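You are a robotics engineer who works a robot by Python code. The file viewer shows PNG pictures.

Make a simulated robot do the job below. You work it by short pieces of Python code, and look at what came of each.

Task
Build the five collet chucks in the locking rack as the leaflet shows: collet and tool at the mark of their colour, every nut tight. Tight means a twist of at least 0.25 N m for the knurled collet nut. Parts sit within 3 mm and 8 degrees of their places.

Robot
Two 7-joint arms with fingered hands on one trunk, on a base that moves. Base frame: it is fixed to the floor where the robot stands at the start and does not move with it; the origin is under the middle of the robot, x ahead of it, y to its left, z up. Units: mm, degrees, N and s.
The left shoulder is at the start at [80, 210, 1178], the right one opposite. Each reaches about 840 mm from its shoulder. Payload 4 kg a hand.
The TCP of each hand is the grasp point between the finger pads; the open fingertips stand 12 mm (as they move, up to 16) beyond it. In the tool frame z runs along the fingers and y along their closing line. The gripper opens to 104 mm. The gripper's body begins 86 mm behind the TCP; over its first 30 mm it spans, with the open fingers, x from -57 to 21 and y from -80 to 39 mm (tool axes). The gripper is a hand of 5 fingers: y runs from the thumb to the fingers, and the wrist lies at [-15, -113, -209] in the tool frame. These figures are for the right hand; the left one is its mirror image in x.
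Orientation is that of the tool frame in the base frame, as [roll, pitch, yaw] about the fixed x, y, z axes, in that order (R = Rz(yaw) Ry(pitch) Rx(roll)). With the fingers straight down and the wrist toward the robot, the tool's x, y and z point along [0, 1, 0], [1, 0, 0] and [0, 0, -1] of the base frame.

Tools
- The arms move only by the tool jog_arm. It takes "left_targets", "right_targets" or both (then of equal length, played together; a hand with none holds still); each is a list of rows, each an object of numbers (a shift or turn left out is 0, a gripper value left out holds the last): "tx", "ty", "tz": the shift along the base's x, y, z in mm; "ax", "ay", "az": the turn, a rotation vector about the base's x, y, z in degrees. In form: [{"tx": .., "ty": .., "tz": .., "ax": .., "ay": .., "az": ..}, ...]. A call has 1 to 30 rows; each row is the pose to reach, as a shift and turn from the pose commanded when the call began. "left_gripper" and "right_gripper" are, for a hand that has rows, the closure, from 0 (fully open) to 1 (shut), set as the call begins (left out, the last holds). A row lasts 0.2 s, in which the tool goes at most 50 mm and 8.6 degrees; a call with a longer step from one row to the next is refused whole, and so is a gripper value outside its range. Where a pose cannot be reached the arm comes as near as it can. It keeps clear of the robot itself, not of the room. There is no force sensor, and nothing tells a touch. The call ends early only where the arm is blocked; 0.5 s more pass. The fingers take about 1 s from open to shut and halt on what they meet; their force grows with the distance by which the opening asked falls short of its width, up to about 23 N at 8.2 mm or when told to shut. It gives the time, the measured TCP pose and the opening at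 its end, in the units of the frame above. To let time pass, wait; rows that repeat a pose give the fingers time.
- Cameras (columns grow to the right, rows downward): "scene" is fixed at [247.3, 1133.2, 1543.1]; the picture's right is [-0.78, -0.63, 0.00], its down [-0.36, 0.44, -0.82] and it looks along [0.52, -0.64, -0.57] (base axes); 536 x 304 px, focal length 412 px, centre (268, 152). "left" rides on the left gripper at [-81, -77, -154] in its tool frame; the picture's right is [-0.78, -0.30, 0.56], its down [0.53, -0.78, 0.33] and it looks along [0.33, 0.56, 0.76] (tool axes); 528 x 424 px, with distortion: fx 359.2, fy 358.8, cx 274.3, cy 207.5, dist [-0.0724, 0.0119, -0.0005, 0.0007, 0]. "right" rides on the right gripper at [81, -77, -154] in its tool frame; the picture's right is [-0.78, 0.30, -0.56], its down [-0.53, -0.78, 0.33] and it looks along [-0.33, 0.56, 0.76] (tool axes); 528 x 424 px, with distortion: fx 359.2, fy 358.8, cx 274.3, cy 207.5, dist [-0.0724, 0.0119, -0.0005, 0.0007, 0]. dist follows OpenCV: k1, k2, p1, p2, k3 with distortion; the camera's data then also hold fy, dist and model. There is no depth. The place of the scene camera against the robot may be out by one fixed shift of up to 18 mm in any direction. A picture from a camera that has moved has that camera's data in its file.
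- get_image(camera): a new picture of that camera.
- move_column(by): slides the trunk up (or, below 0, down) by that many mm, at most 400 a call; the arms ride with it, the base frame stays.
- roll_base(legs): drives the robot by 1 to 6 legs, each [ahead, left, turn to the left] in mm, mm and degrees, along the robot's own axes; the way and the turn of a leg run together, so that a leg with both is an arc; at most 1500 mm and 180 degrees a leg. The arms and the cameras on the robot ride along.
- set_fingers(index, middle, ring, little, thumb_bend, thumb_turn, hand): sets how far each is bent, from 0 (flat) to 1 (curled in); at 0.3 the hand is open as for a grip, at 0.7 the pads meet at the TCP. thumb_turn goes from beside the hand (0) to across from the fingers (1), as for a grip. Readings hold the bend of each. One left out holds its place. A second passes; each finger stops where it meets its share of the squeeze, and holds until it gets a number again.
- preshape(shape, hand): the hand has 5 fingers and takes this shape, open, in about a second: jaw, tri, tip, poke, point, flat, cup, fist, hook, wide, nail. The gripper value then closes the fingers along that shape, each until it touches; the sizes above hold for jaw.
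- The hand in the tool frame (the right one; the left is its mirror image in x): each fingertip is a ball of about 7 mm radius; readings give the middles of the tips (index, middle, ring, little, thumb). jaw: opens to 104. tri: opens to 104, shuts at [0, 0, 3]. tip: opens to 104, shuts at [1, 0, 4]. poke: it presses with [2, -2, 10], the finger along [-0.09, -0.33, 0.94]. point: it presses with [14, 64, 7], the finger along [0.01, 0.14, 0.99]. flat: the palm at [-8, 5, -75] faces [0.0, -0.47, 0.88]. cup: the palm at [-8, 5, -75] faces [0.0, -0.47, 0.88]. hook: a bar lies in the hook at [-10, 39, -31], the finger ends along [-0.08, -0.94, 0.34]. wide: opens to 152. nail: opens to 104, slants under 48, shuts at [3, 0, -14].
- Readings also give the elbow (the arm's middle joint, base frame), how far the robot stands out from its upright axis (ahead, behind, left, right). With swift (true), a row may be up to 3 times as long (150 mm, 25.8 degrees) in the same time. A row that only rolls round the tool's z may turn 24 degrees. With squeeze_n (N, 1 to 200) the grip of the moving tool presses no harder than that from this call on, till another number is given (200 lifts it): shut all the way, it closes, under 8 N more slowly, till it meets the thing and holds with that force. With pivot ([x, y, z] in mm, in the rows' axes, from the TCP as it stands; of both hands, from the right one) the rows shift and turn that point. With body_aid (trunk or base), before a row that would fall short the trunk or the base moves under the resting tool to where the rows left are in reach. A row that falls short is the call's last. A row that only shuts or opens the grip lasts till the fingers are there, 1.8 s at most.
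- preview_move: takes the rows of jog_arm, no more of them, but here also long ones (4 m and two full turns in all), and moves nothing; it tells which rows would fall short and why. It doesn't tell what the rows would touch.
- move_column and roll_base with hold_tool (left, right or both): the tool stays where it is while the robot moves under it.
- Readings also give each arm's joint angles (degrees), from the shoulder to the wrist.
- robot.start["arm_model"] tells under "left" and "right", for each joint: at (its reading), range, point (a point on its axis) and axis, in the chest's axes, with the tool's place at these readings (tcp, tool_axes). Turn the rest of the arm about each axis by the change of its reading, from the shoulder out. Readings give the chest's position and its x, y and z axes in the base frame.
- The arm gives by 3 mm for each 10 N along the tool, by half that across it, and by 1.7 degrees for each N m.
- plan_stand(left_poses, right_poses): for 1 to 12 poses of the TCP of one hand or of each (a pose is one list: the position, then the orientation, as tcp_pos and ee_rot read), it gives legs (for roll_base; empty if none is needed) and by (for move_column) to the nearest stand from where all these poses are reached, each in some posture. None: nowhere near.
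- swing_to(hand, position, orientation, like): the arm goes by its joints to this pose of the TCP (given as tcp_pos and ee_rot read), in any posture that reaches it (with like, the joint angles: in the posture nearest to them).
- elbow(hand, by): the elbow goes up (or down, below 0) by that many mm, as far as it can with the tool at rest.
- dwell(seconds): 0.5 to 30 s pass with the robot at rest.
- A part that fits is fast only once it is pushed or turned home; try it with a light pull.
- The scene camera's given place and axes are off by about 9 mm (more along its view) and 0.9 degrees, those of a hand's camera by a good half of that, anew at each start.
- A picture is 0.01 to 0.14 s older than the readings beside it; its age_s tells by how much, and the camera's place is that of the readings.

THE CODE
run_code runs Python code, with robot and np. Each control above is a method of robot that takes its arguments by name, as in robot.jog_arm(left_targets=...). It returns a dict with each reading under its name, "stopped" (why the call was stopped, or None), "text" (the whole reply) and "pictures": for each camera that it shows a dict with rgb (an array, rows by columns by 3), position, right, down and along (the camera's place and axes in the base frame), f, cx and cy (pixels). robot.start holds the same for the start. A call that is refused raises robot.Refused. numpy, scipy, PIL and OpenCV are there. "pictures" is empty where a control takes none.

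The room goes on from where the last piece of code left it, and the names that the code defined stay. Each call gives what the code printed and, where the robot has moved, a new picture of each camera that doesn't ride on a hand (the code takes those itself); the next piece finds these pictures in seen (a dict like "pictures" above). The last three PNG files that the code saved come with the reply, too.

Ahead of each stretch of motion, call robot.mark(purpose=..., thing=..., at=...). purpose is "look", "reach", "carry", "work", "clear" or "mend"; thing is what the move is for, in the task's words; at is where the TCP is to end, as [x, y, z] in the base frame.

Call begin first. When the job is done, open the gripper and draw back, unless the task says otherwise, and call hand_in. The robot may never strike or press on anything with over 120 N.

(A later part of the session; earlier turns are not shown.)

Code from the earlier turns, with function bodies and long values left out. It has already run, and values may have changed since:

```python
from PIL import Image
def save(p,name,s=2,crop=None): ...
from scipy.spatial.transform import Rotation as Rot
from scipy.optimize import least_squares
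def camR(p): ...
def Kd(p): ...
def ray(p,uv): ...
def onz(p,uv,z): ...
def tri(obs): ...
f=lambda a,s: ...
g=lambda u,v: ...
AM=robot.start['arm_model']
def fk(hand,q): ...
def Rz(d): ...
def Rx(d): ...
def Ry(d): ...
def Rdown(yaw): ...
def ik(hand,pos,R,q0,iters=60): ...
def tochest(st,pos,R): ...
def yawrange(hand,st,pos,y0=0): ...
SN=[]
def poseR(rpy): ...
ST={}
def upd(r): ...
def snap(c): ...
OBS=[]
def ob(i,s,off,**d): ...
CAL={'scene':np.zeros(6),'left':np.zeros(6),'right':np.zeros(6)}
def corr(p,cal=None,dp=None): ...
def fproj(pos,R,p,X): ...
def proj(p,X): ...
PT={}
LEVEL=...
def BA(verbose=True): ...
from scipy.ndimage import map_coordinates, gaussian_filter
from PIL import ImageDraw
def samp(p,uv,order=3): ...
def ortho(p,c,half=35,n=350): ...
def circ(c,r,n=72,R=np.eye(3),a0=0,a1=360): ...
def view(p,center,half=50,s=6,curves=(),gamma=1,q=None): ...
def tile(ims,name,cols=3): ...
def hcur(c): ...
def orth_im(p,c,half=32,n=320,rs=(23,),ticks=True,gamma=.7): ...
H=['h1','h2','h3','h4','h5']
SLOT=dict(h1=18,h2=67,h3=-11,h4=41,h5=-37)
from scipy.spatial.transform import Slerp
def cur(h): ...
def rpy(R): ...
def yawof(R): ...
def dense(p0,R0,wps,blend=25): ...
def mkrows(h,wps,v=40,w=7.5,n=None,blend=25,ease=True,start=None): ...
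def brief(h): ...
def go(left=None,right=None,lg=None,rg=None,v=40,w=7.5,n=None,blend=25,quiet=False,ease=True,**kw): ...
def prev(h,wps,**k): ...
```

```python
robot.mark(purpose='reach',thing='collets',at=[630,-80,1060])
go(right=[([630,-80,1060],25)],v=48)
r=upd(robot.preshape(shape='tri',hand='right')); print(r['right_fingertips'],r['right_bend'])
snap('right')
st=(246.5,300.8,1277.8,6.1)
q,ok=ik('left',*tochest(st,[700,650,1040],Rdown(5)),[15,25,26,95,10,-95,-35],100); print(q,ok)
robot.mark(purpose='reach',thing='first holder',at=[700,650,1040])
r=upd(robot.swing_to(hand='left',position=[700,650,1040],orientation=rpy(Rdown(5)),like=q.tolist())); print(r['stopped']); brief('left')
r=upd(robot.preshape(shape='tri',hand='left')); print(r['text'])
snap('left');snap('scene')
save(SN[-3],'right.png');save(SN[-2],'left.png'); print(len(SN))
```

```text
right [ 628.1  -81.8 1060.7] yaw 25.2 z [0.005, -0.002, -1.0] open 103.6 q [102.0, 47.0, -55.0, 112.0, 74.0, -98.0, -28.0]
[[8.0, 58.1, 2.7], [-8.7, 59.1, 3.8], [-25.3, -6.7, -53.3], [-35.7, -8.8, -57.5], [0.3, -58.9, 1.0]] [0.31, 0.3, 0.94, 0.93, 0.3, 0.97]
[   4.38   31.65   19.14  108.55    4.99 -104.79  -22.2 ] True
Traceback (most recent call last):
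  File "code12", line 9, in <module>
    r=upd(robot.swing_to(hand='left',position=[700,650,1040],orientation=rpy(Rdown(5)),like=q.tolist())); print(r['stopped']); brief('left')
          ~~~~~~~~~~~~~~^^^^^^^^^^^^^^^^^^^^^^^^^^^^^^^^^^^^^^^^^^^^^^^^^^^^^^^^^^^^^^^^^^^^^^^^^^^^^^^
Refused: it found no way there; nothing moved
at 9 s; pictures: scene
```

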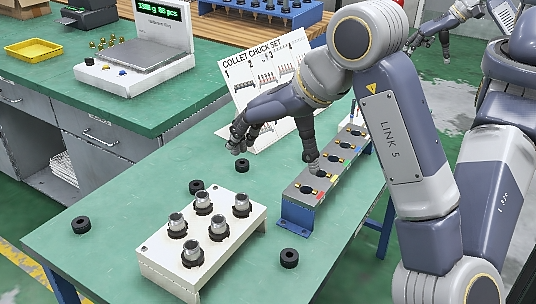

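```python
q0=np.array(ST['left_joint angles'])
def fkb(hand,q,st=st):
    p,R,pts,_=fk(hand,q); Rb=Rz(st[3]); return Rb@p+np.array(st[:3]),Rb@R,pts@Rb.T+np.array(st[:3])
for t in np.linspace(0,1,9):
    p,R,pts=fkb('left',q0+(q-q0)*t); print(t,p,R[:,2],pts[3])
# postures at the target
rng=np.random.default_rng(0); sols=[]
rg=np.array(AM['left']['range'])
for k in range(150):
    qq,ok=ik('left',*tochest(st,[700,650,1040],Rdown(5)),rng.uniform(rg[:,0],rg[:,1]),60)
    if ok:
        path=np.array([fkb('left',q0+(qq-q0)*t)[0] for t in np.linspace(0,1,15)])
        a,b=path[0],path[-1];d=(b-a)/np.linalg.norm(b-a)
        sols.append((np.linalg.norm(np.cross(path-a,d),axis=1).max().round(),path[:,2].min().round(),qq.round(),fkb('left',qq)[2][3].round()))
for s in sorted(sols,key=lambda s:s[0])[:25]: print(s)
save(SN[8],'right.png')
```

```text
0.0 [ 554.53  736.13 1183.21] [ 0. -0. -1.] [ 278.    783.89 1143.13]
0.125 [ 507.78  755.76 1078.26] [-0.19 -0.14 -0.97] [ 226.48  740.42 1092.32]
0.25 [466.53 731.91 987.96] [-0.31 -0.29 -0.91] [ 197.13  681.41 1049.61]
0.375 [450.92 679.46 922.93] [-0.37 -0.4  -0.83] [ 194.17  617.21 1016.11]
0.5 [469.49 621.   888.53] [-0.38 -0.47 -0.8 ] [217.45 558.72 992.72]
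0.625 [518.49 578.51 885.55] [-0.34 -0.47 -0.81] [262.71 515.8  980.17]
0.75 [584.94 567.19 911.92] [-0.26 -0.4  -0.88] [322.19 495.87 979.13]
0.875 [651.33 592.58 964.5 ] [-0.13 -0.25 -0.96] [385.68 502.76 990.14]
1.0 [ 699.99  649.99 1040.  ] [ 0.  0. -1.] [ 441.99  535.94 1013.44]
(np.float64(203.0), np.float64(977.0), array([-27.,  50.,  63., 109., 159., 101., 131.]), array([ 504.,  422., 1077.]))
(np.float64(203.0), np.float64(978.0), array([-25.,  47.,  59., 109., 162., 102., 134.]), array([ 498.,  433., 1067.]))
(np.float64(203.0), np.float64(978.0), array([-26.,  49.,  62., 109., 160., 101., 131.]), array([ 502.,  425., 1074.]))
(np.float64(204.0), np.float64(974.0), array([-31.,  57.,  71., 109., 152.,  98., 123.]), array([ 520.,  396., 1112.]))
(np.float64(204.0), np.float64(966.0), array([-34.,  73.,  84., 109., 140.,  89., 110.]), array([ 544.,  364., 1187.]))
(np.float64(204.0), np.float64(975.0), array([-28.,  53.,  66., 109., 156., 100., 127.]), array([ 511.,  411., 1091.]))
(np.float64(204.0), np.float64(971.0), array([-33.,  63.,  77., 109., 147.,  94., 118.]), array([ 531.,  380., 1140.]))
(np.float64(204.0), np.float64(974.0), array([-30.,  55.,  69., 109., 154.,  99., 125.]), array([ 516.,  402., 1102.]))
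(np.float64(207.0), np.float64(959.0), array([-35.,  86.,  94., 109., 131.,  79., 100.]), array([ 555.,  356., 1262.]))
(np.float64(224.0), np.float64(941.0), array([-29., 110., 113., 109., 119.,  59.,  85.]), array([ 551.,  391., 1389.]))
(np.float64(233.0), np.float64(935.0), array([-26., 115., 118., 109., 116.,  54.,  82.]), array([ 546.,  408., 1416.]))
(np.float64(239.0), np.float64(932.0), array([-25., 118., 121., 109., 115.,  51.,  81.]), array([ 542.,  418., 1429.]))
(np.float64(241.0), np.float64(931.0), array([-24., 119., 122., 109., 115.,  50.,  80.]), array([ 541.,  421., 1432.]))
(np.float64(243.0), np.float64(930.0), array([-23., 120., 123., 109., 114.,  49.,  80.]), array([ 540.,  424., 1436.]))
(np.float64(244.0), np.float64(929.0), array([-23., 120., 123., 109., 114.,  49.,  79.]), array([ 539.,  426., 1438.]))
(np.float64(244.0), np.float64(875.0), array([-32.,  63.,  76., 109., -32., -95., -62.]), array([ 530.,  382., 1136.]))
(np.float64(244.0), np.float64(871.0), array([-34.,  70.,  82., 109., -38., -90., -68.]), array([ 541.,  367., 1174.]))
(np.float64(244.0), np.float64(878.0), array([-31.,  58.,  72., 109., -29., -97., -58.]), array([ 522.,  393., 1117.]))
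(np.float64(245.0), np.float64(866.0), array([-35.,  76.,  86., 109., -42., -87., -72.]), array([ 547.,  360., 1203.]))
(np.float64(245.0), np.float64(866.0), array([-35.,  77.,  87., 109., -43., -86., -73.]), array([ 548.,  360., 1208.]))
(np.float64(245.0), np.float64(928.0), array([-23., 120., 124., 109., 114.,  48.,  79.]), array([ 538.,  428., 1441.]))
(np.float64(246.0), np.float64(927.0), array([-22., 121., 124., 109., 114.,  48.,  79.]), array([ 538.,  430., 1443.]))
(np.float64(246.0), np.float64(882.0), array([ -27.,   51.,   64.,  109.,  -22., -101.,  -51.]), array([ 507.,  417., 1083.]))
(np.float64(248.0), np.float64(926.0), array([-22., 121., 125., 109., 113.,  47.,  78.]), array([ 537.,  433., 1445.]))
(np.float64(248.0), np.float64(926.0), array([-22., 122., 125., 109., 113.,  47.,  78.]), array([ 537.,  433., 1446.]))
at 9 s; pictures: right.png
```

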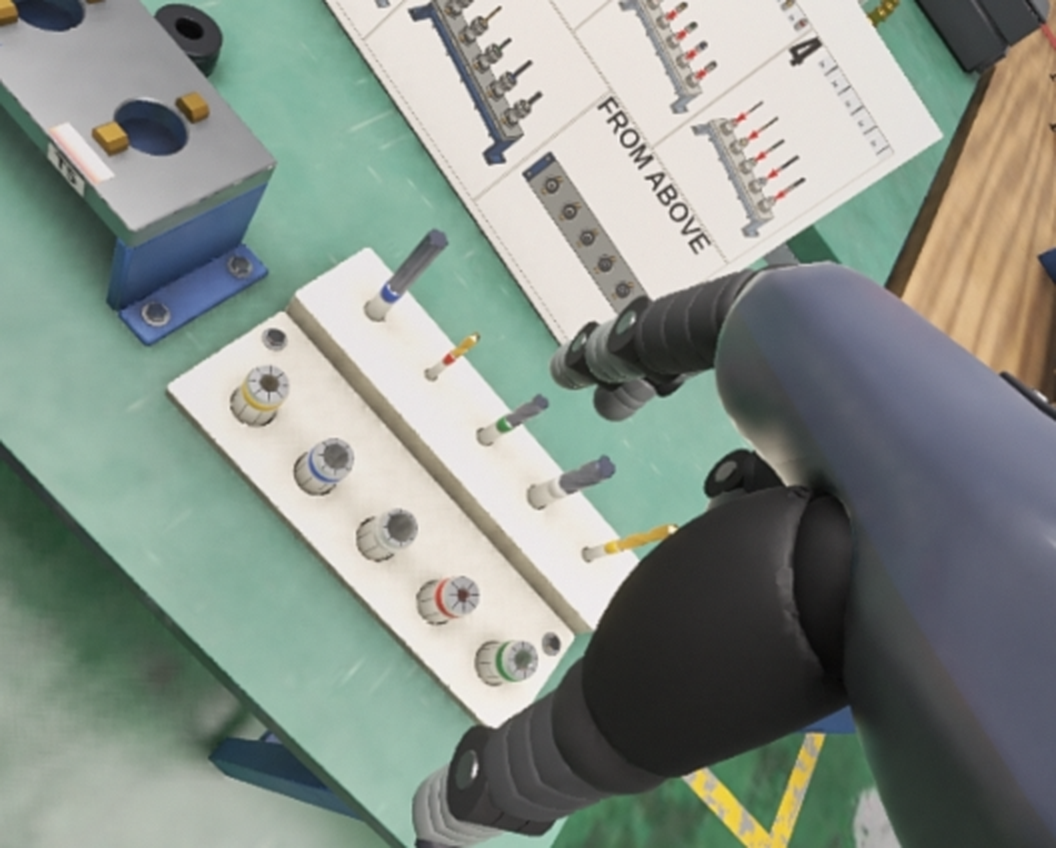

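```python
out=[]
for tp in [(560,640,1020),(580,620,1000),(600,640,990),(600,680,990),(620,620,980),(560,680,1000),(640,640,970),(560,600,1020)]:
  for yw in (5,25):
    for j1 in (-80,-60,-40,-20,0,20):
        qq,ok=ik('left',*tochest(st,tp,Rdown(yw)),[j1,12,25-j1,130,5,-105,-20],60)
        if ok and qq[1]>3:
            path=np.array([fkb('left',q0+(qq-q0)*t)[0] for t in np.linspace(0,1,15)])
            a,b=path[0],path[-1];d=(b-a)/np.linalg.norm(b-a)
            out.append((round(tp[2]-path[:,2].min()),round(np.linalg.norm(np.cross(path-a,d),axis=1).max()),tp,yw,qq.round().tolist(),fkb('left',qq)[2][3].round().tolist()))
for s in sorted(out,key=lambda s:s[0])[:30]: print(s)
```

```text
(32, 94, (580, 620, 1000), 25, [-63.0, 13.0, 84.0, 134.0, -9.0, -98.0, -10.0], [320.0, 453.0, 985.0])
(33, 96, (580, 620, 1000), 25, [-61.0, 10.0, 81.0, 134.0, -7.0, -99.0, -8.0], [314.0, 465.0, 982.0])
(39, 97, (560, 600, 1020), 25, [-65.0, 11.0, 80.0, 141.0, -11.0, -105.0, -7.0], [313.0, 461.0, 983.0])
(39, 96, (560, 600, 1020), 25, [-65.0, 12.0, 81.0, 141.0, -11.0, -104.0, -8.0], [315.0, 456.0, 984.0])
(44, 112, (580, 620, 1000), 25, [-48.0, 5.0, 66.0, 134.0, -4.0, -99.0, -2.0], [302.0, 492.0, 979.0])
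(44, 118, (620, 620, 980), 25, [-57.0, 17.0, 77.0, 126.0, -13.0, -92.0, -11.0], [340.0, 438.0, 991.0])
(46, 113, (600, 640, 990), 25, [-49.0, 15.0, 75.0, 129.0, -8.0, -96.0, -14.0], [343.0, 452.0, 988.0])
(46, 111, (600, 640, 990), 25, [-51.0, 17.0, 77.0, 129.0, -9.0, -95.0, -16.0], [346.0, 445.0, 990.0])
(46, 122, (620, 620, 980), 25, [-54.0, 14.0, 73.0, 126.0, -11.0, -92.0, -8.0], [333.0, 453.0, 986.0])
(47, 118, (580, 620, 1000), 5, [-43.0, 16.0, 76.0, 132.0, 7.0, -105.0, -34.0], [351.0, 456.0, 988.0])
(47, 93, (560, 680, 1000), 25, [-36.0, 18.0, 78.0, 132.0, -1.0, -102.0, -28.0], [367.0, 456.0, 991.0])
(50, 98, (560, 680, 1000), 25, [-31.0, 13.0, 70.0, 132.0, 2.0, -102.0, -23.0], [348.0, 475.0, 984.0])
(51, 125, (580, 620, 1000), 5, [-36.0, 11.0, 67.0, 132.0, 10.0, -105.0, -29.0], [336.0, 477.0, 982.0])
(51, 114, (560, 600, 1020), 25, [-50.0, 5.0, 64.0, 140.0, -7.0, -106.0, -0.0], [302.0, 492.0, 979.0])
(52, 122, (600, 640, 990), 25, [-42.0, 11.0, 65.0, 129.0, -5.0, -96.0, -10.0], [330.0, 474.0, 982.0])
(52, 135, (620, 620, 980), 5, [-44.0, 20.0, 74.0, 124.0, 2.0, -98.0, -36.0], [368.0, 442.0, 995.0])
(52, 133, (620, 620, 980), 25, [-47.0, 10.0, 63.0, 126.0, -9.0, -93.0, -4.0], [324.0, 474.0, 982.0])
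(52, 116, (560, 600, 1020), 5, [-46.0, 16.0, 76.0, 138.0, 5.0, -111.0, -32.0], [350.0, 452.0, 989.0])
(53, 137, (620, 620, 980), 5, [-42.0, 18.0, 72.0, 124.0, 3.0, -98.0, -34.0], [362.0, 449.0, 992.0])
(55, 104, (560, 640, 1020), 25, [-45.0, 18.0, 75.0, 137.0, -8.0, -105.0, -21.0], [358.0, 447.0, 991.0])
(55, 136, (640, 640, 970), 25, [-48.0, 21.0, 72.0, 120.0, -13.0, -89.0, -15.0], [364.0, 436.0, 996.0])
(55, 136, (640, 640, 970), 25, [-48.0, 20.0, 72.0, 120.0, -13.0, -89.0, -15.0], [363.0, 437.0, 995.0])
(56, 144, (620, 620, 980), 5, [-36.0, 14.0, 64.0, 124.0, 6.0, -98.0, -29.0], [350.0, 468.0, 986.0])
(56, 124, (560, 600, 1020), 5, [-38.0, 11.0, 66.0, 138.0, 10.0, -110.0, -26.0], [332.0, 477.0, 982.0])
(57, 133, (600, 640, 990), 5, [-35.0, 20.0, 72.0, 126.0, 5.0, -103.0, -40.0], [378.0, 453.0, 995.0])
(59, 112, (560, 640, 1020), 25, [-38.0, 12.0, 66.0, 137.0, -4.0, -106.0, -15.0], [341.0, 471.0, 984.0])
(59, 138, (600, 640, 990), 5, [-30.0, 16.0, 66.0, 126.0, 8.0, -103.0, -36.0], [364.0, 469.0, 988.0])
(60, 146, (640, 640, 970), 25, [-41.0, 16.0, 63.0, 120.0, -10.0, -90.0, -10.0], [351.0, 460.0, 987.0])
(61, 121, (600, 680, 990), 25, [-35.0, 22.0, 73.0, 125.0, -7.0, -96.0, -27.0], [387.0, 447.0, 999.0])
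(62, 116, (560, 680, 1000), 25, [-15.0, 8.0, 52.0, 132.0, 6.0, -101.0, -17.0], [326.0, 497.0, 979.0])
at 9 s; pictures: none, as the robot has not moved
```

```python
robot.mark(purpose='reach',thing='first holder',at=[610,635,990])
done=False
for tp,like in [((600,640,990),[-51,17,77,129,-9,-95,-16]),((620,620,980),[-57,17,77,126,-13,-92,-11]),((560,680,1000),[-36,18,78,132,-1,-102,-28]),((580,620,1000),[-61,10,81,134,-7,-99,-8])]:
    try:
        r=upd(robot.swing_to(hand='left',position=list(tp),orientation=rpy(Rdown(25)),like=like)); print(r['stopped']); brief('left'); done=True; break
    except robot.Refused as e: print(tp,e)
if done:
    r=upd(robot.preshape(shape='tri',hand='left')); print(r['text'])
    snap('left');snap('scene')
    save(SN[-2],'left.png'); print(len(SN))
```

```text
None
left [599.8 639.  989. ] yaw 24.9 z [-0.005, -0.002, -1.0] open 103.9 q [-54.0, 28.0, 86.0, 128.0, -15.0, -93.0, -27.0]
t: 14.5
left_tcp_pos: [599.7, 638.9, 989.0]
left_ee_rot: [-179.7, -0.1, 114.9]
left_opening: 102.1
left_shape: tri
left_bend: [0.31, 0.3, 0.94, 0.93, 0.3, 0.97]
left_fingertips: [[-8.1, 58.2, 3.2], [9.1, 59.0, 4.2], [24.4, -7.5, -52.6], [35.8, -8.7, -57.0], [0.1, -58.5, 1.6]]
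left_joint angles: [-53.9, 27.8, 85.5, 128.5, -15.1, -93.4, -27.3]
left_elbow: [381.6, 399.6, 1013.6]
right_tcp_pos: [628.6, -81.5, 1062.0]
right_ee_rot: [179.8, 0.1, 115.2]
right_opening: 101.9
right_shape: tri
right_bend: [0.31, 0.3, 0.95, 0.96, 0.3, 0.97]
right_fingertips: [[8.0, 58.1, 2.7], [-8.7, 59.1, 3.8], [-25.5, -7.1, -55.1], [-37.1, -8.2, -61.0], [0.4, -59.9, 1.4]]
right_joint angles: [101.3, 47.6, -54.9, 111.9, 73.6, -98.2, -27.6]
right_elbow: [308.8, -111.2, 1068.5]
trunk travel left (down, up): [-653.0, 187.0]
robot x, y, heading: [241.2, 298.8, 6.0]
stands out: [463.0, 270.0, 368.0, 517.0]
chest position: [246.1, 297.8, 1278.2]
chest axes: [[0.9943, 0.1062, -0.0014], [-0.1062, 0.9943, 0.001], [0.0015, -0.0009, 1.0]]
11
at 15 s; pictures: scene, left.png
```

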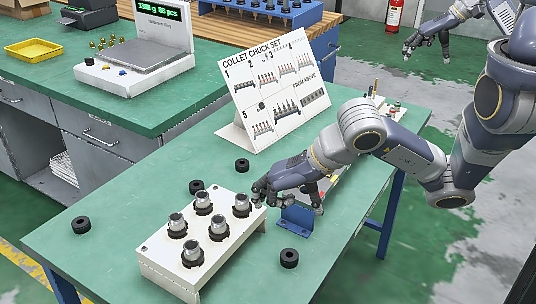

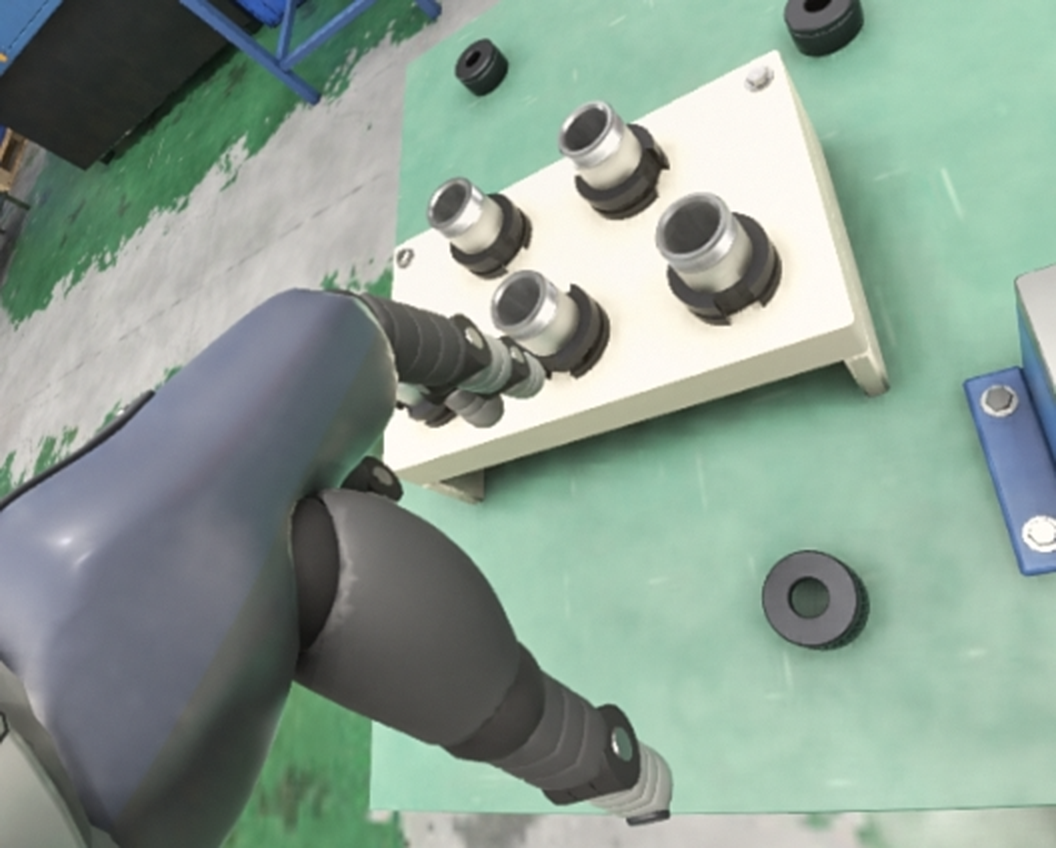

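```python
def edgepts(p,q,C,closed=True,srch=3.0,pol=0,ctr=None,mode='lum'):
    uv=proj(q,C); t=np.gradient(uv,axis=0); nrm=np.c_[t[:,1],-t[:,0]]; nrm/=np.linalg.norm(nrm,axis=1)[:,None]+1e-9
    if ctr is not None:
        nrm*=np.sign(((uv-proj(q,ctr))*nrm).sum(1))[:,None]
    ds=np.arange(-srch-.5,srch+.51,.125)
    pts=(uv[:,None,:]+nrm[:,None,:]*ds[None,:,None]).reshape(-1,2)
    I=samp(p,pts,3).reshape(len(uv),len(ds),3)
    G=(I[:,8:]-I[:,:-8]); dd=ds[4:-4]
    g=np.linalg.norm(G,axis=2)/1.73 if pol==0 else pol*G.mean(2)
    k=g.argmax(1); ok=(k>0)&(k<len(dd)-1)
    inside=(uv[:,0]>3)&(uv[:,1]>3)&(uv[:,0]<p['rgb'].shape[1]-3)&(uv[:,1]<p['rgb'].shape[0]-3)
    return uv+nrm*dd[k][:,None],nrm,g.max(1)*ok*inside
def fitcirc(p,c,r,pol=0,srch=3,free_r=True,a0=0,a1=355,R=np.eye(3),q=None,gmin=6,its=3):
    q=q or corr(p); c=np.array(c,float); x=np.zeros(3)
    for it in range(its):
        cc=lambda x:c+R@np.array([x[0],x[1],0])
        mk=lambda x:circ(cc(x),r+x[2],72,R,a0,a1)
        e,nrm,g=edgepts(p,q,mk(x),srch=srch if it==0 else min(srch,1.5),pol=pol,ctr=cc(x))
        w=(g>gmin)*np.sqrt(np.minimum(np.maximum(g,0),40)/40)
        fn=lambda x:np.r_[w*((proj(q,mk(x))-e)*nrm).sum(1),x[2]*(0.05 if free_r else 50)]
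        s=least_squares(fn,x,loss='cauchy',f_scale=.3); x=s.x
    rr=fn(x)[:-1]; inl=(np.abs(rr)<.4)&(w>0)
    return dict(c=cc(x),r=r+x[2],uv=proj(q,cc(x))[0],inl=round(inl.mean(),2))
def setob(i,k,uv):
    OBS[:]=[o for o in OBS if not(o[0]==i and o[1]==k)]; OBS.append((i,k,tuple(uv)))
ob(9,2,(0,0),sA=(778,51),sB=(856,318),rFL=(1014,278),tFL=(407,61))
ob(8,2,(0,0),rFR=(274,162),rNR=(131,231),tbFL=(368,247),cbNL=(167,388),lfTR=(943,135))
for i in (0,6,9):
    for h in H:
        if i==9 and h=='h5': continue
        r=fitcirc(SN[i],PT[h],12.3,pol=1,srch=4 if i==9 else 2); print(i,h,r['c']-PT[h],round(r['r'],2),r['inl'])
        if i!=0: setob(i,h,r['uv'])
for i,ns in {1:'ABD',2:'E',3:'ABD',4:'E',6:'ABD',7:'ABE',8:'E',9:'D'}.items():
    for n in ns:
        r=fitcirc(SN[i],PT['n'+n],8.3,pol=1,srch=3); print(i,n,r['c']-PT['n'+n],round(r['r'],2),r['inl'])
        if r['inl']>.6: setob(i,'n'+n,r['uv'])
for i,ns in {1:'1234',2:'5',3:'12345',4:'5',7:'2',8:'5'}.items():
    for n in ns:
        r=fitcirc(SN[i],PT['T'+n],16.5,pol=1,srch=3); print(i,'T',n,r['c']-PT['T'+n],round(r['r'],2),r['inl'])
        if r['inl']>.6: setob(i,'T'+n,r['uv'])
save(SN[8],'a.png',5,(70,100,350,370))
```

```text
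0 h1 [0.59 1.38 0.  ] 13.17 0.58
0 h2 [-0.57  1.28  0.  ] 11.98 0.83
0 h3 [ 1.13 -0.86  0.  ] 13.6 0.64
0 h4 [-0.67  0.65  0.  ] 11.97 0.71
0 h5 [ 1.34 -1.45  0.  ] 13.52 0.62
6 h1 [ 0.86 -0.01  0.  ] 13.14 0.82
6 h2 [-0.62  0.32  0.  ] 11.97 0.96
6 h3 [-0.8  0.4  0. ] 12.07 0.72
6 h4 [-1.11  0.22  0.  ] 11.8 0.93
6 h5 [0.18 0.37 0.  ] 12.47 0.64
9 h1 [ 1.42 -0.72  0.  ] 13.8 0.64
9 h2 [-0.71 -1.84  0.  ] 11.67 0.79
9 h3 [1.53 0.05 0.  ] 13.97 0.74
9 h4 [-1.07 -2.25  0.  ] 11.55 0.81
1 A [-0.1  -0.92  0.  ] 7.9 1.0
1 B [ 0.27 -1.05  0.  ] 7.88 1.0
1 D [-0.46  0.34  0.  ] 7.97 0.97
2 E [-0.89 -1.5   0.  ] 8.38 1.0
3 A [-0.41 -0.28  0.  ] 7.68 1.0
3 B [-0.02 -0.48  0.  ] 7.75 1.0
3 D [-0.99  0.67  0.  ] 8.12 1.0
4 E [-0.35 -0.93  0.  ] 8.57 1.0
6 A [0.47 0.07 0.  ] 8.36 0.97
6 B [ 0.86 -0.36  0.  ] 8.25 1.0
6 D [-0.27  0.15  0.  ] 9.17 1.0
7 A [-0.96 -0.68  0.  ] 9.4 0.88
7 B [-0.57 -1.38  0.  ] 9.0 0.93
7 E [-0.06 -0.24  0.  ] 9.12 1.0
8 E [-2.54 -6.03  0.  ] 8.28 0.94
9 D [ 0.39 -1.72  0.  ] 9.09 1.0
1 T 1 [-0.38  0.02  0.  ] 16.15 0.81
1 T 2 [-1.    0.28  0.  ] 16.41 0.85
1 T 3 [-0.77  0.14  0.  ] 16.37 0.75
1 T 4 [-0.77  0.25  0.  ] 16.21 0.76
2 T 5 [-0.4  -0.59  0.  ] 16.51 0.74
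3 T 1 [-0.52  0.46  0.  ] 16.1 0.86
3 T 2 [-1.01  0.7   0.  ] 16.34 0.89
3 T 3 [-0.72  0.52  0.  ] 16.13 0.82
3 T 4 [-0.86  0.45  0.  ] 16.32 0.88
3 T 5 [-0.61  0.4   0.  ] 16.31 0.75
4 T 5 [ 0.27 -0.23  0.  ] 16.65 0.86
7 T 2 [-1.07  0.79  0.  ] 17.11 0.54
8 T 5 [-1.49 -4.57  0.  ] 16.14 0.72
at 15 s; pictures: a.png
```

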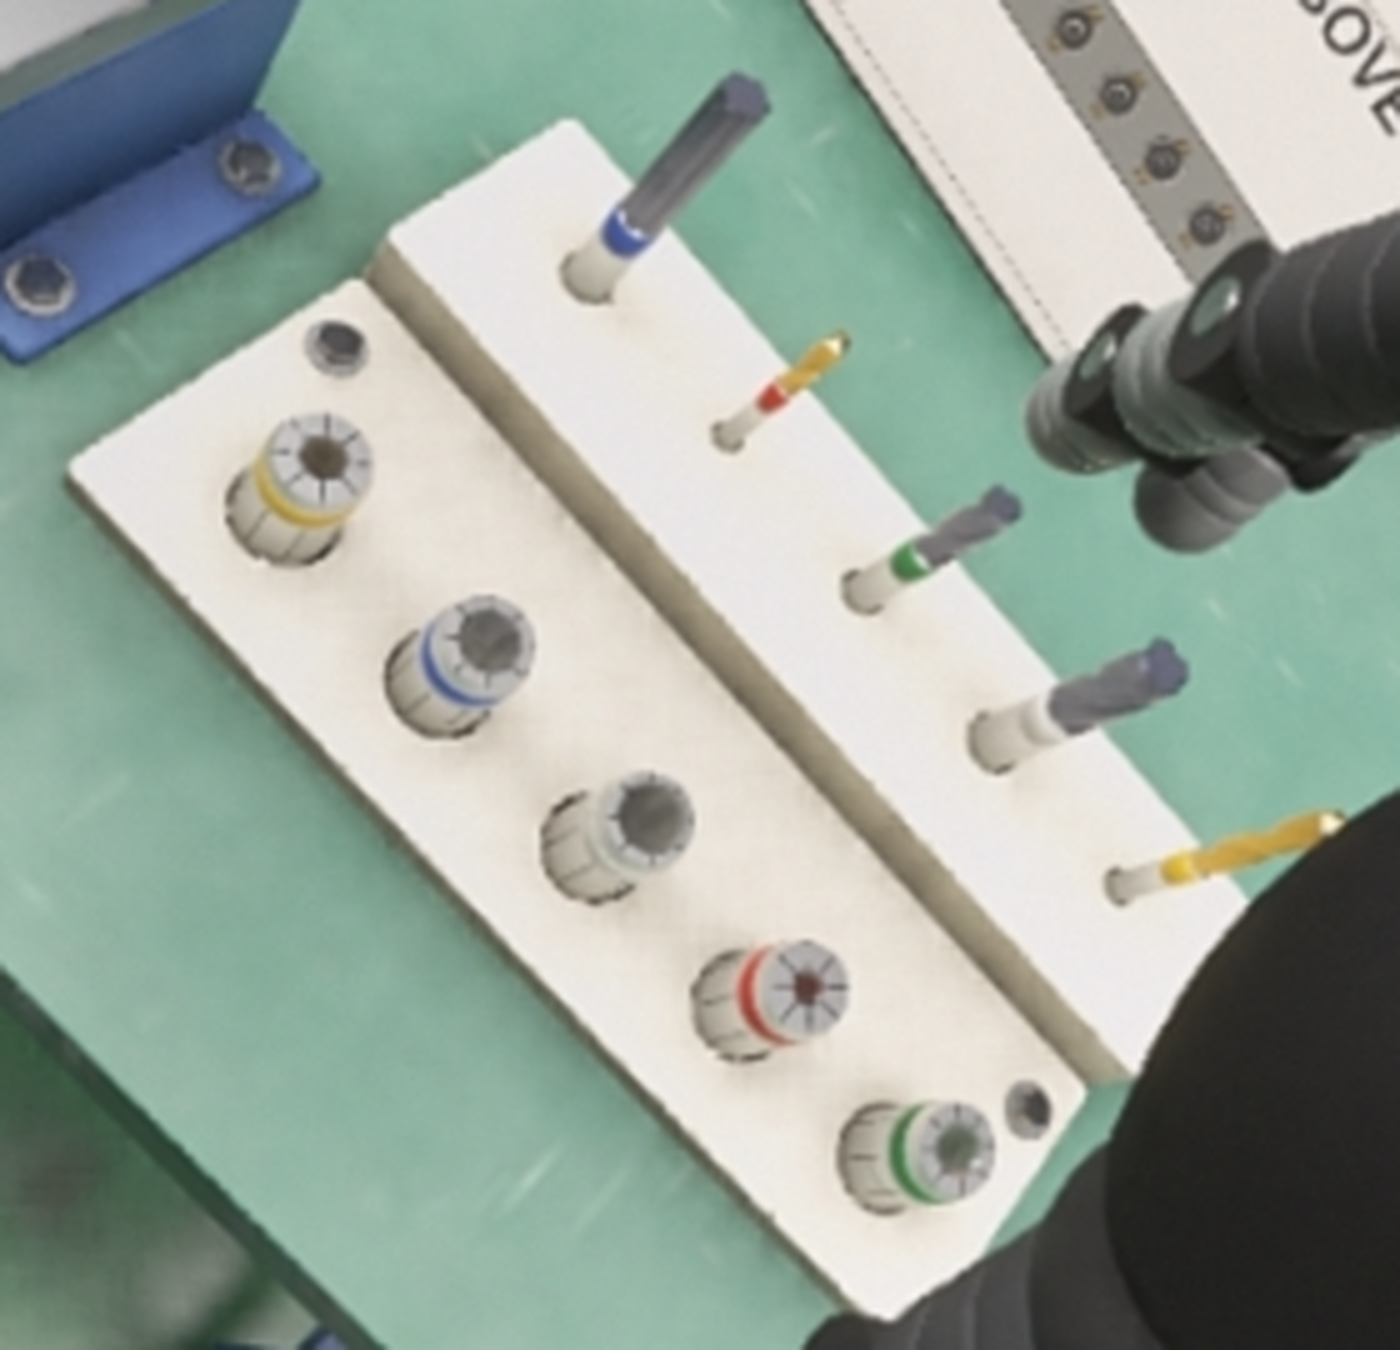

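```python
def sob(i,s,off,**d):
    for k,v in d.items(): setob(i,k,(off[0]+v[0]/s,off[1]+v[1]/s))
sob(6,6,(270,70),h1=(959,431),h2=(609,309),h3=(613,661),h4=(313,520),h5=(296,873))
sob(9,2,(0,0),h1=(692,227),h2=(585,128),h3=(518,299),h4=(450,202))
sob(8,5,(70,100),cY=(324,459),cB=(487,641),cW=(650,816),cR=(807,987),cG=(958,1147),tbFL=(572,116),cbNL=(66,472),
    uB=(742,95),uR=(843,338),uG=(1003,503),uW=(1166,663),bB=(590,278),bR=(728,437),bG=(864,591),bW=(995,743),bY=(1121,886))
sob(2,5,(100,95),uB=(500,88),uR=(633,246),uG=(801,334),bB=(379,251),bR=(540,341),bG=(691,422),bW=(832,502),bY=(962,573))
sob(4,3,(0,0),uB=(516,446),uR=(589,522),uG=(682,565),uW=(767,604),uY=(856,639),bB=(462,519),bR=(548,563),bG=(630,605),bW=(707,644),bY=(779,681))
sob(0,10,(270,65),uB=(843,350),uR=(892,361),uG=(955,288),uW=(1012,215),uY=(1070,130))
LEVEL.append(['bB','bR','bG','bW','bY','tbFL','tbNR'])
BA()
for k,v in PT.items(): print(k,v)
```

```text
0 scene rms 0.32 [ 0.  0. -0. -0.  0.  0.] []
1 left rms 0.19 [ 0.14 -0.22  0.09 -0.03 -0.06  0.  ] []
2 right rms 0.21 [-0.08 -0.02 -0.47  0.01  0.06  0.01] []
3 left rms 0.23 [-0.02 -0.01 -0.06  0.    0.02  0.  ] [('rNR', [0.1, 1.0])]
4 right rms 0.23 [-0.12  0.13 -0.02 -0.01  0.02  0.03] []
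6 left rms 0.19 [-0.21  0.09 -0.05  0.03  0.01 -0.03] []
7 right rms 0.19 [ 0.26 -0.12  0.03 -0.04 -0.03 -0.03] []
8 right rms 0.25 [ 0.03  0.02  0.35  0.07 -0.02 -0.02] []
9 left rms 0.62 [-0.    0.12  0.08 -0.    0.02  0.02] [('tFL', [0.1, 2.5])]
{'scene': array([-4.23,  5.32,  5.28, -0.3 ,  0.09, -0.48]), 'left': array([-0.99, -0.32, -2.71, -0.07,  0.02,  0.34]), 'right': array([ 0.52, -0.55, 10.72, -0.44,  0.12, -0.05])} sd [2.97 3.57 3.05 0.15 0.14 0.12 2.07 1.81 2.8  0.13 0.11 0.11 2.08 1.89 3.21 0.16 0.19 0.12]
T1 [666.17 473.23 882.66]
T2 [675.61 395.79 882.61]
T3 [684.3  318.72 882.63]
T4 [693.41 241.47 882.62]
T5 [702.88 163.76 882.55]
cB [701.48 -19.19 839.28]
cG [ 719.31 -175.9   839.29]
cR [ 713.49 -123.97  839.29]
cW [708.25 -71.74 839.29]
cY [695.21  32.35 839.28]
cbNL [660.91  63.85 802.92]
cbNR [ 692.38 -213.95  808.62]
h1 [738.39 626.19 922.36]
h2 [813.42 677.94 922.42]
h3 [729.07 710.51 922.44]
h4 [803.61 762.16 922.33]
h5 [718.72 795.26 922.38]
lfL [932.8  348.24 802.01]
lfR [925.49 -69.73 804.1 ]
lfTL [1083.2   346.51 1063.7 ]
lfTR [1075.54  -72.47 1061.7 ]
nA [920.67 428.34 821.48]
nB [948.55 582.54 821.47]
nC [1057.84  858.86  821.48]
nD [605.96 618.19 821.48]
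nE [797.76 262.67 821.42]
oT [1235.22  506.95  848.57]
rFL [705.2  521.34 882.61]
rFR [750.54 126.59 882.67]
rNL [617.83 510.27 882.58]
rNR [663.66 116.14 882.65]
sA [861.51 595.99 877.02]
sB [706.13 576.81 876.99]
sC [673.49 834.16 876.98]
sD [831.74 853.87 877.03]
tFL [1139.63  975.38  796.66]
tbFL [807.09  80.7  831.32]
tbNR [ 777.37 -203.39  831.31]
bB [783.    42.15 831.3 ]
bG [795.5  -60.96 831.31]
bR [788.98  -9.34 831.3 ]
bW [ 801.3  -113.01  831.31]
bY [ 807.49 -164.43  831.31]
uB [783.12  42.84 917.5 ]
uG [794.98 -60.71 895.86]
uR [789.39  -9.17 890.23]
uW [ 801.37 -111.76  902.58]
uY [ 807.19 -163.59  913.65]
at 15 s; pictures: none, as the robot has not moved
```

```python
def tips(p,h=None):
    h=h or p['cam']; s=p['st']; return np.array(s[h+'_tcp_pos'])+np.array(s[h+'_fingertips'])@poseR(s[h+'_ee_rot']).T
def ball(q,c,r=7):
    d=c-np.array(q['position']); d/=np.linalg.norm(d); a=np.cross(d,[0,0,1.]);a/=np.linalg.norm(a);b=np.cross(d,a)
    return circ(c,r,40,np.c_[a,b,d])
ims=[]
for i in (9,8):
    p=SN[i];q=corr(p);T=tips(p)
    cv=[ball(q,t) for t in T]
    ims+= [view(p,(T[0]+T[1])/2,40,6,cv,.8),view(p,T[4],40,6,cv,.8)]
    p=SN[10];q=corr(p);T=tips(p,SN[i]['cam'])
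    ims.append(view(p,(T[0]+T[4])/2,40,6,[ball(q,t) for t in T],.8))
tile(ims,'a.png')
for i in (1,3,6,9,2,4,7,8):
    p=SN[i];s=p['st'];h=p['cam'];R=poseR(s[h+'_ee_rot']);print(i,R.T@(p['position']-np.array(s[h+'_tcp_pos'])),R.T@p['along'],(R.T@p['right']).round(4).tolist())
```

```text
1 [ -80.77  -77.07 -153.62] [0.33 0.55 0.76] [-0.7761, -0.2965, 0.5564]
3 [ -82.04  -76.43 -153.05] [0.33 0.56 0.76] [-0.7765, -0.2948, 0.557]
6 [ -81.55  -77.18 -152.75] [0.33 0.56 0.76] [-0.7771, -0.2942, 0.5564]
9 [ -80.49  -76.22 -154.34] [0.33 0.56 0.76] [-0.7757, -0.2967, 0.557]
2 [  81.47  -77.43 -154.31] [-0.33  0.56  0.76] [-0.7772, 0.2947, -0.5561]
4 [  81.87  -76.89 -153.48] [-0.34  0.56  0.76] [-0.7761, 0.2944, -0.5576]
7 [  83.79  -77.27 -153.81] [-0.33  0.56  0.76] [-0.776, 0.2968, -0.5566]
8 [  82.77  -75.98 -152.86] [-0.33  0.56  0.76] [-0.7765, 0.2972, -0.5558]
at 15 s; pictures: a.png
```

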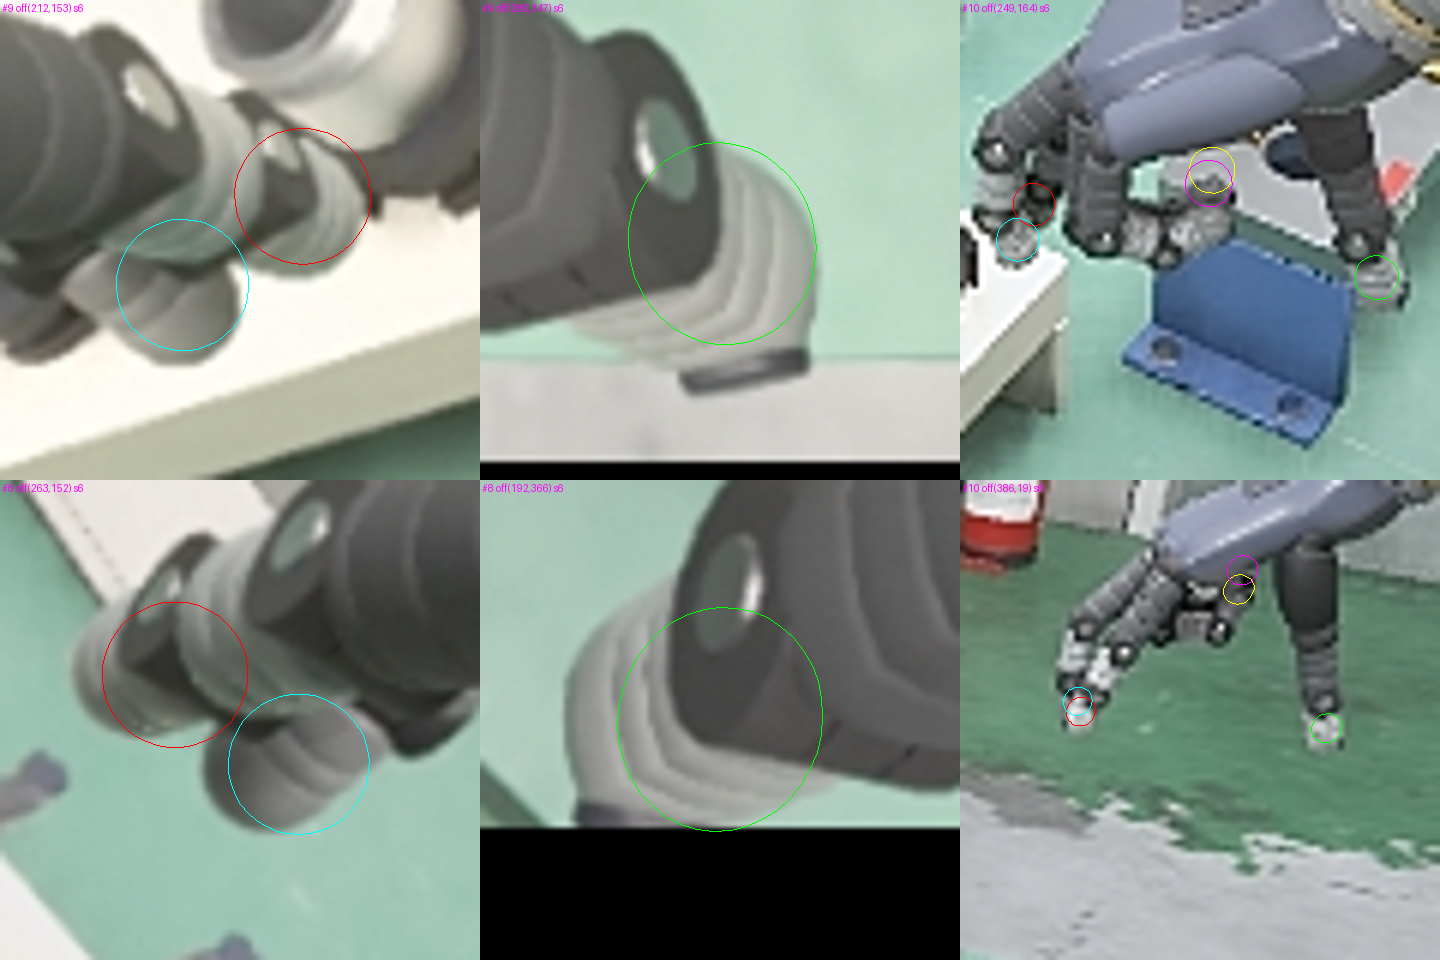

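```python
def mount(h):
    Rs=[poseR(p['st'][h+'_ee_rot']).T@camR(p) for p in SN[:11] if p['cam']==h]
    return np.array([81.2*(1 if h=='right' else -1),-77,-153.8]),Rot.from_matrix(np.array(Rs)).mean().as_matrix()
MT={h:mount(h) for h in('left','right')}
def toolcam(h,cal=None):
    p=dict(SN[1 if h=='left' else 2]); t,R=MT[h]; p.update(position=t,right=R[:,0],down=R[:,1],along=R[:,2],dp=None); return corr(p,cal)
def toolpose(p):
    # TCP pose implied by a hand picture's (adjusted) camera pose
    q=corr(p); tc=toolcam(p['cam']); R=camR(q)@camR(tc).T; return np.array(q['position'])-R@np.array(tc['position']),R
TIPO=[('left',[-8.1,58.2,3.2],(212+303/6,153+212/6),1.5),('left',[9.1,59,4.2],(212+175/6,153+303/6),1.2),('left',[0.1,-58.5,1.6],(281+(708-480)/6,347+262/6),3),
      ('right',[8,58.1,2.7],(263+142/6,152+(672-480)/6),1.5),('right',[-8.7,59.1,3.8],(263+268/6,152+(768-480)/6),1.2),('right',[0.3,-58.9,1],(192+(677-480)/6,366+(712-480)/6),3)]
def BA(verbose=True):
    names=sorted({k for i,k,uv in OBS if sum(1 for o in OBS if o[1]==k)>1})
    ids=sorted({i for i,k,uv in OBS if k in names})
    for k in names:
        if k not in PT: PT[k]=tri([(corr(SN[i]),uv) for i,kk,uv in OBS if kk==k])[0]
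    by={i:[(names.index(k),uv) for ii,k,uv in OBS if ii==i and k in names] for i in ids}
    x0=np.r_[CAL['scene'],CAL['left'],CAL['right'],np.concatenate([SN[i].get('dp',np.zeros(6)) for i in ids]),np.concatenate([PT[k] for k in names])]
    def res(x,det=False):
        cal={'scene':x[:6],'left':x[6:12],'right':x[12:18]}; X=x[18+6*len(ids):].reshape(-1,3); out=[];D={}
        for n,i in enumerate(ids):
            dp=x[18+6*n:24+6*n]; q=corr(SN[i],cal,dp)
            e=proj(q,X[[a for a,_ in by[i]]])-np.array([u for _,u in by[i]]); out.append(e.ravel()/0.35); D[i]=e
            out.append(dp/np.array([.6,.6,.6,.09,.09,.09])*(100 if SN[i]['cam']=='scene' else 1))
        out+= [x[:6]/np.array([12,12,12,.7,.7,.7]),x[6:12]/np.array([3,3,6,.4,.4,.4]),x[12:18]/np.array([3,3,6,.4,.4,.4])]
        tc={h:toolcam(h,cal) for h in('left','right')}
        D['tip']=np.array([proj(tc[h],X_)[0]-uv for h,X_,uv,s in TIPO]); out.append((D['tip']/np.array([[t[3]] for t in TIPO])).ravel())
        for g in LEVEL:
            z=np.array([X[names.index(k),2] for k in g if k in names]); out.append((z-z.mean())/0.2)
        return D if det else np.concatenate(out)
    s=least_squares(res,x0,loss='soft_l1',x_scale='jac',max_nfev=30); x=s.x
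    CAL.update(scene=x[:6],left=x[6:12],right=x[12:18])
    X=x[18+6*len(ids):].reshape(-1,3)
    for k,v in zip(names,X): PT[k]=v
    D=res(x,True)
    sd=np.sqrt(np.diag(np.linalg.inv(s.jac.T@s.jac)))
    for n,i in enumerate(ids):
        SN[i]['dp']=x[18+6*n:24+6*n]
        if verbose: print(i,SN[i]['cam'],'rms',np.sqrt((D[i]**2).mean()).round(2),SN[i]['dp'],[(names[a],e.round(1).tolist()) for (a,_),e in zip(by[i],D[i]) if np.abs(e).max()>1])
    print(CAL,'sd',sd[:18],'tip',D['tip'].ravel())
OBS[:]=[o for o in OBS if o[1] not in('tFL',)]; LEVEL.remove(['tFL','tNR'])
BA()
for k in ['T1','T2','T3','T4','T5']+H+['sA','cY','cG','nD','lfL']: print(k,PT[k])
```

```text
0 scene rms 0.33 [ 0.  0. -0. -0.  0.  0.] [('oT', [-0.8, -1.2])]
1 left rms 0.18 [ 0.19 -0.15  0.06 -0.03 -0.06  0.03] []
2 right rms 0.2 [-0.02  0.04 -0.53  0.02  0.07  0.03] []
3 left rms 0.24 [ 0.06  0.06 -0.1   0.02  0.03  0.02] [('rNR', [0.1, 1.1])]
4 right rms 0.23 [-0.13  0.24 -0.04 -0.01  0.03  0.04] []
6 left rms 0.13 [-0.14  0.22 -0.02  0.03  0.05 -0.02] []
7 right rms 0.17 [ 0.24 -0.1   0.06 -0.06 -0.02 -0.04] []
8 right rms 0.25 [ 0.03 -0.25  0.37  0.06 -0.03 -0.05] []
9 left rms 0.16 [-0.25 -0.07  0.12  0.   -0.01 -0.02] []
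{'scene': array([-5.45,  2.77,  5.34, -0.34,  0.09, -0.52]), 'left': array([-1.67, -2.1 , -2.93, -0.05, -0.01,  0.32]), 'right': array([ 2.18, -2.02, 11.03, -0.42,  0.07, -0.04])} sd [2.6  2.63 2.41 0.14 0.13 0.12 0.71 0.76 1.22 0.12 0.1  0.1  0.78 0.83 1.42 0.16 0.16 0.11] tip [-0.63 -0.01  0.73 -0.55 -0.14 -0.35  0.22  0.36 -0.06 -0.72  0.06  0.39]
T1 [667.76 473.12 884.03]
T2 [677.34 395.71 883.96]
T3 [685.99 318.63 884.  ]
T4 [695.14 241.39 883.98]
T5 [704.54 163.79 883.9 ]
h1 [739.94 626.15 923.78]
h2 [815.01 677.91 923.86]
h3 [730.63 710.44 923.89]
h4 [805.22 762.12 923.75]
h5 [720.2  795.17 923.81]
sA [863.17 595.99 878.39]
cY [696.85  32.49 840.68]
cG [ 720.92 -175.52  840.7 ]
nD [607.6  618.14 822.85]
lfL [934.25 348.37 803.65]
at 15 s; pictures: none, as the robot has not moved
```

```python
def hmodel(c,ang,R=np.eye(3)):
    # c = centre of the holder's top; R columns: holder axes
    c=np.array(c,float); z=R[:,2]; out=[circ(c,15.3,72,R),circ(c-z*29.4,15.5,72,R)]
    for dz in (29.4,45.4):
        pts=[]
        for a0 in (ang,ang+180):
            Rk=R@Rz(a0)
            pts+= [c-z*dz+Rk@np.array(v) for v in ([21.6,-8,0],[16.3,-8,0],[16.3,8,0])]+list(circ(c-z*dz,23,30,Rk,20.4,159.6))
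        out.append(np.array(pts))
    return out
c=PT['h1']
robot.mark(purpose='reach',thing='first holder',at=[c[0],c[1],912])
go(left=[([c[0]-8,c[1],975],5),([c[0],c[1],945],5),([c[0],c[1],912],5)],lg=0.42,v=35)
p=snap('left'); print(ST['left_fingertips'],toolpose(p)[0])
tile([view(p,c-[0,0,20],(110,90),4,hmodel(c,SLOT['h1']),.8)],'a.png')
```

```text
left [739.5 627.9 912.8] yaw 5.3 z [0.009, 0.001, -1.0] open 60.2 q [-36.0, 34.0, 70.0, 95.0, -9.0, -76.0, -41.0]
[[-9.1, 36.9, 3.1], [9.3, 37.4, 4.4], [24.5, -6.8, -55.3], [35.6, -7.8, -61.3], [-0.1, -38.3, 3.0]] [740.4  627.81 911.69]
at 16 s; pictures: scene, a.png
```

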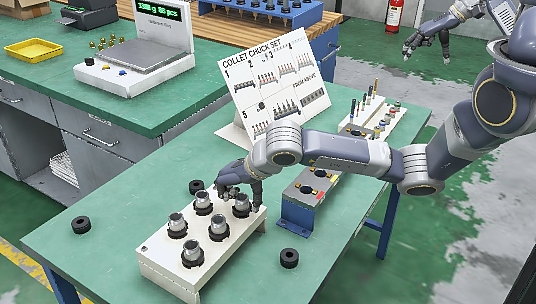

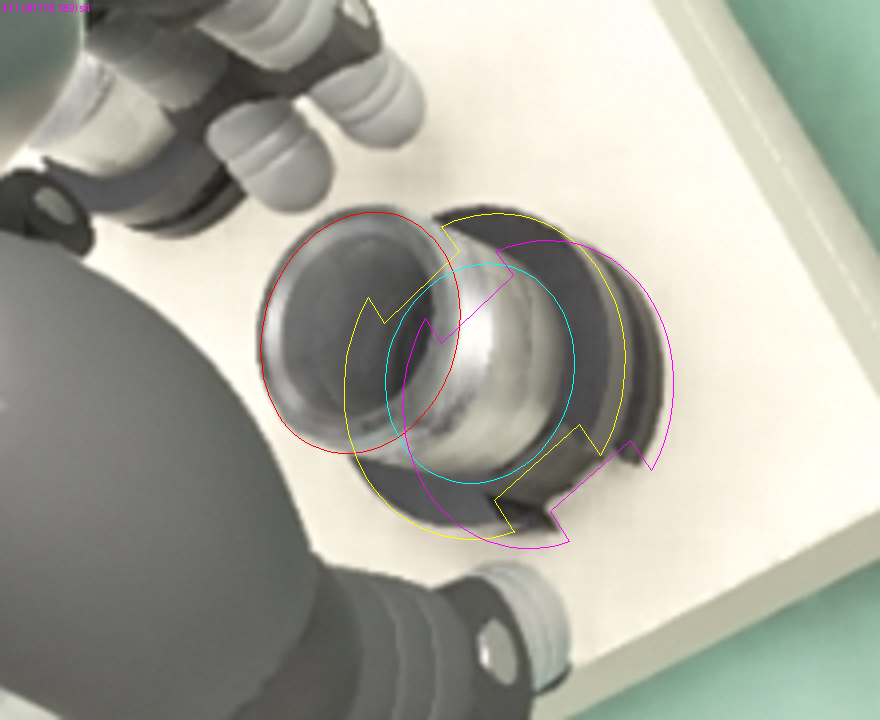

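```python
robot.mark(purpose='reach',thing='first holder',at=[740.5,626.3,912.5])
go(left=[(cur('left')[0]+[0.5,-1.5,0],None)],lg=1.0,n=4)
p=snap('left'); print(ST['left_fingertips'],toolpose(p)[0])
tile([view(p,c-[0,0,20],(110,90),4,hmodel(c,SLOT['h1']),.8)],'a.png')
```

```text
left [740.8 625.8 912. ] yaw 5.2 z [0.009, 0.001, -1.0] open 20.4 q [-36.0, 34.0, 70.0, 95.0, -9.0, -76.0, -40.0]
[[-8.2, 18.2, 4.0], [10.4, 15.6, 3.2], [24.1, -5.0, -65.7], [37.6, -6.8, -70.0], [0.4, -21.3, 2.8]] [740.88 624.6  914.16]
at 19 s; pictures: scene, a.png
```

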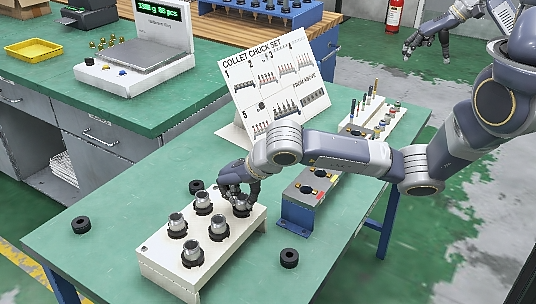

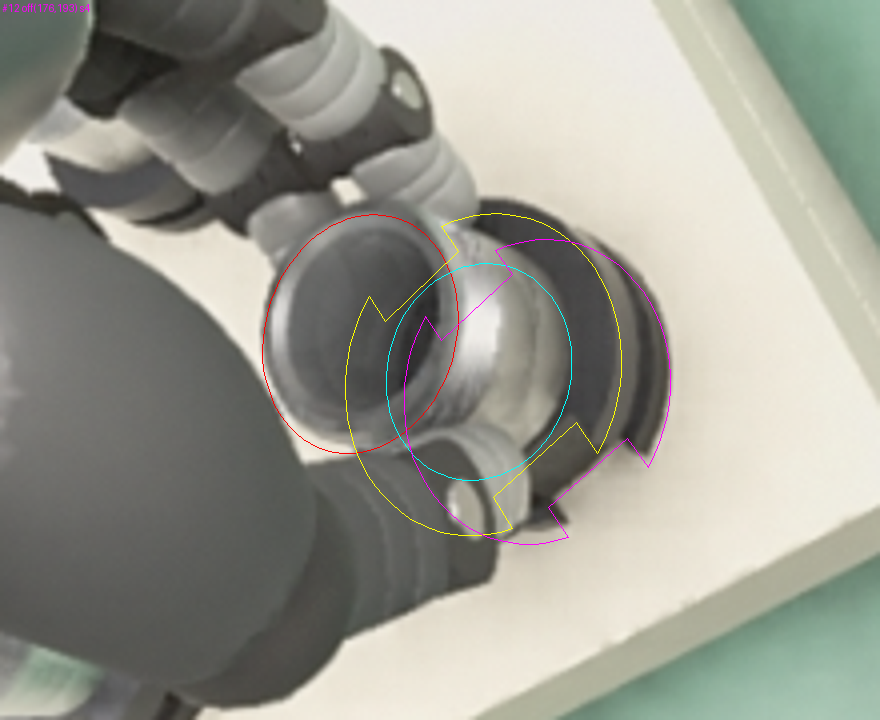

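```python
KEY=6.75
T=PT['T5']; p0=cur('left')[0]
robot.mark(purpose='carry',thing='first holder',at=[T[0],T[1],918])
go(left=[(p0+[0,0,108],None),([T[0],T[1],1020],5.2+KEY-SLOT['h1'])],v=42,blend=25)
p=snap('left'); p2=snap('right'); p3=snap('scene'); print(ST['left_fingertips'],toolpose(p)[0])
save(p,'left.png');save(p2,'right.png'); save(p3,'a.png',7,(290,20,420,170))
```

```text
left [ 703.1  163.1 1021. ] yaw -6.2 z [-0.003, 0.002, -1.0] open 19.2 q [-80.0, 52.0, 43.0, 79.0, -48.0, -82.0, 17.0]
[[-9.6, 16.4, 4.1], [10.4, 15.6, 3.2], [25.3, -3.4, -65.2], [36.3, -6.4, -70.2], [0.4, -20.1, 2.4]] [ 703.38  162.94 1021.05]
at 23 s; pictures: scene, left.png, right.png, a.png
```

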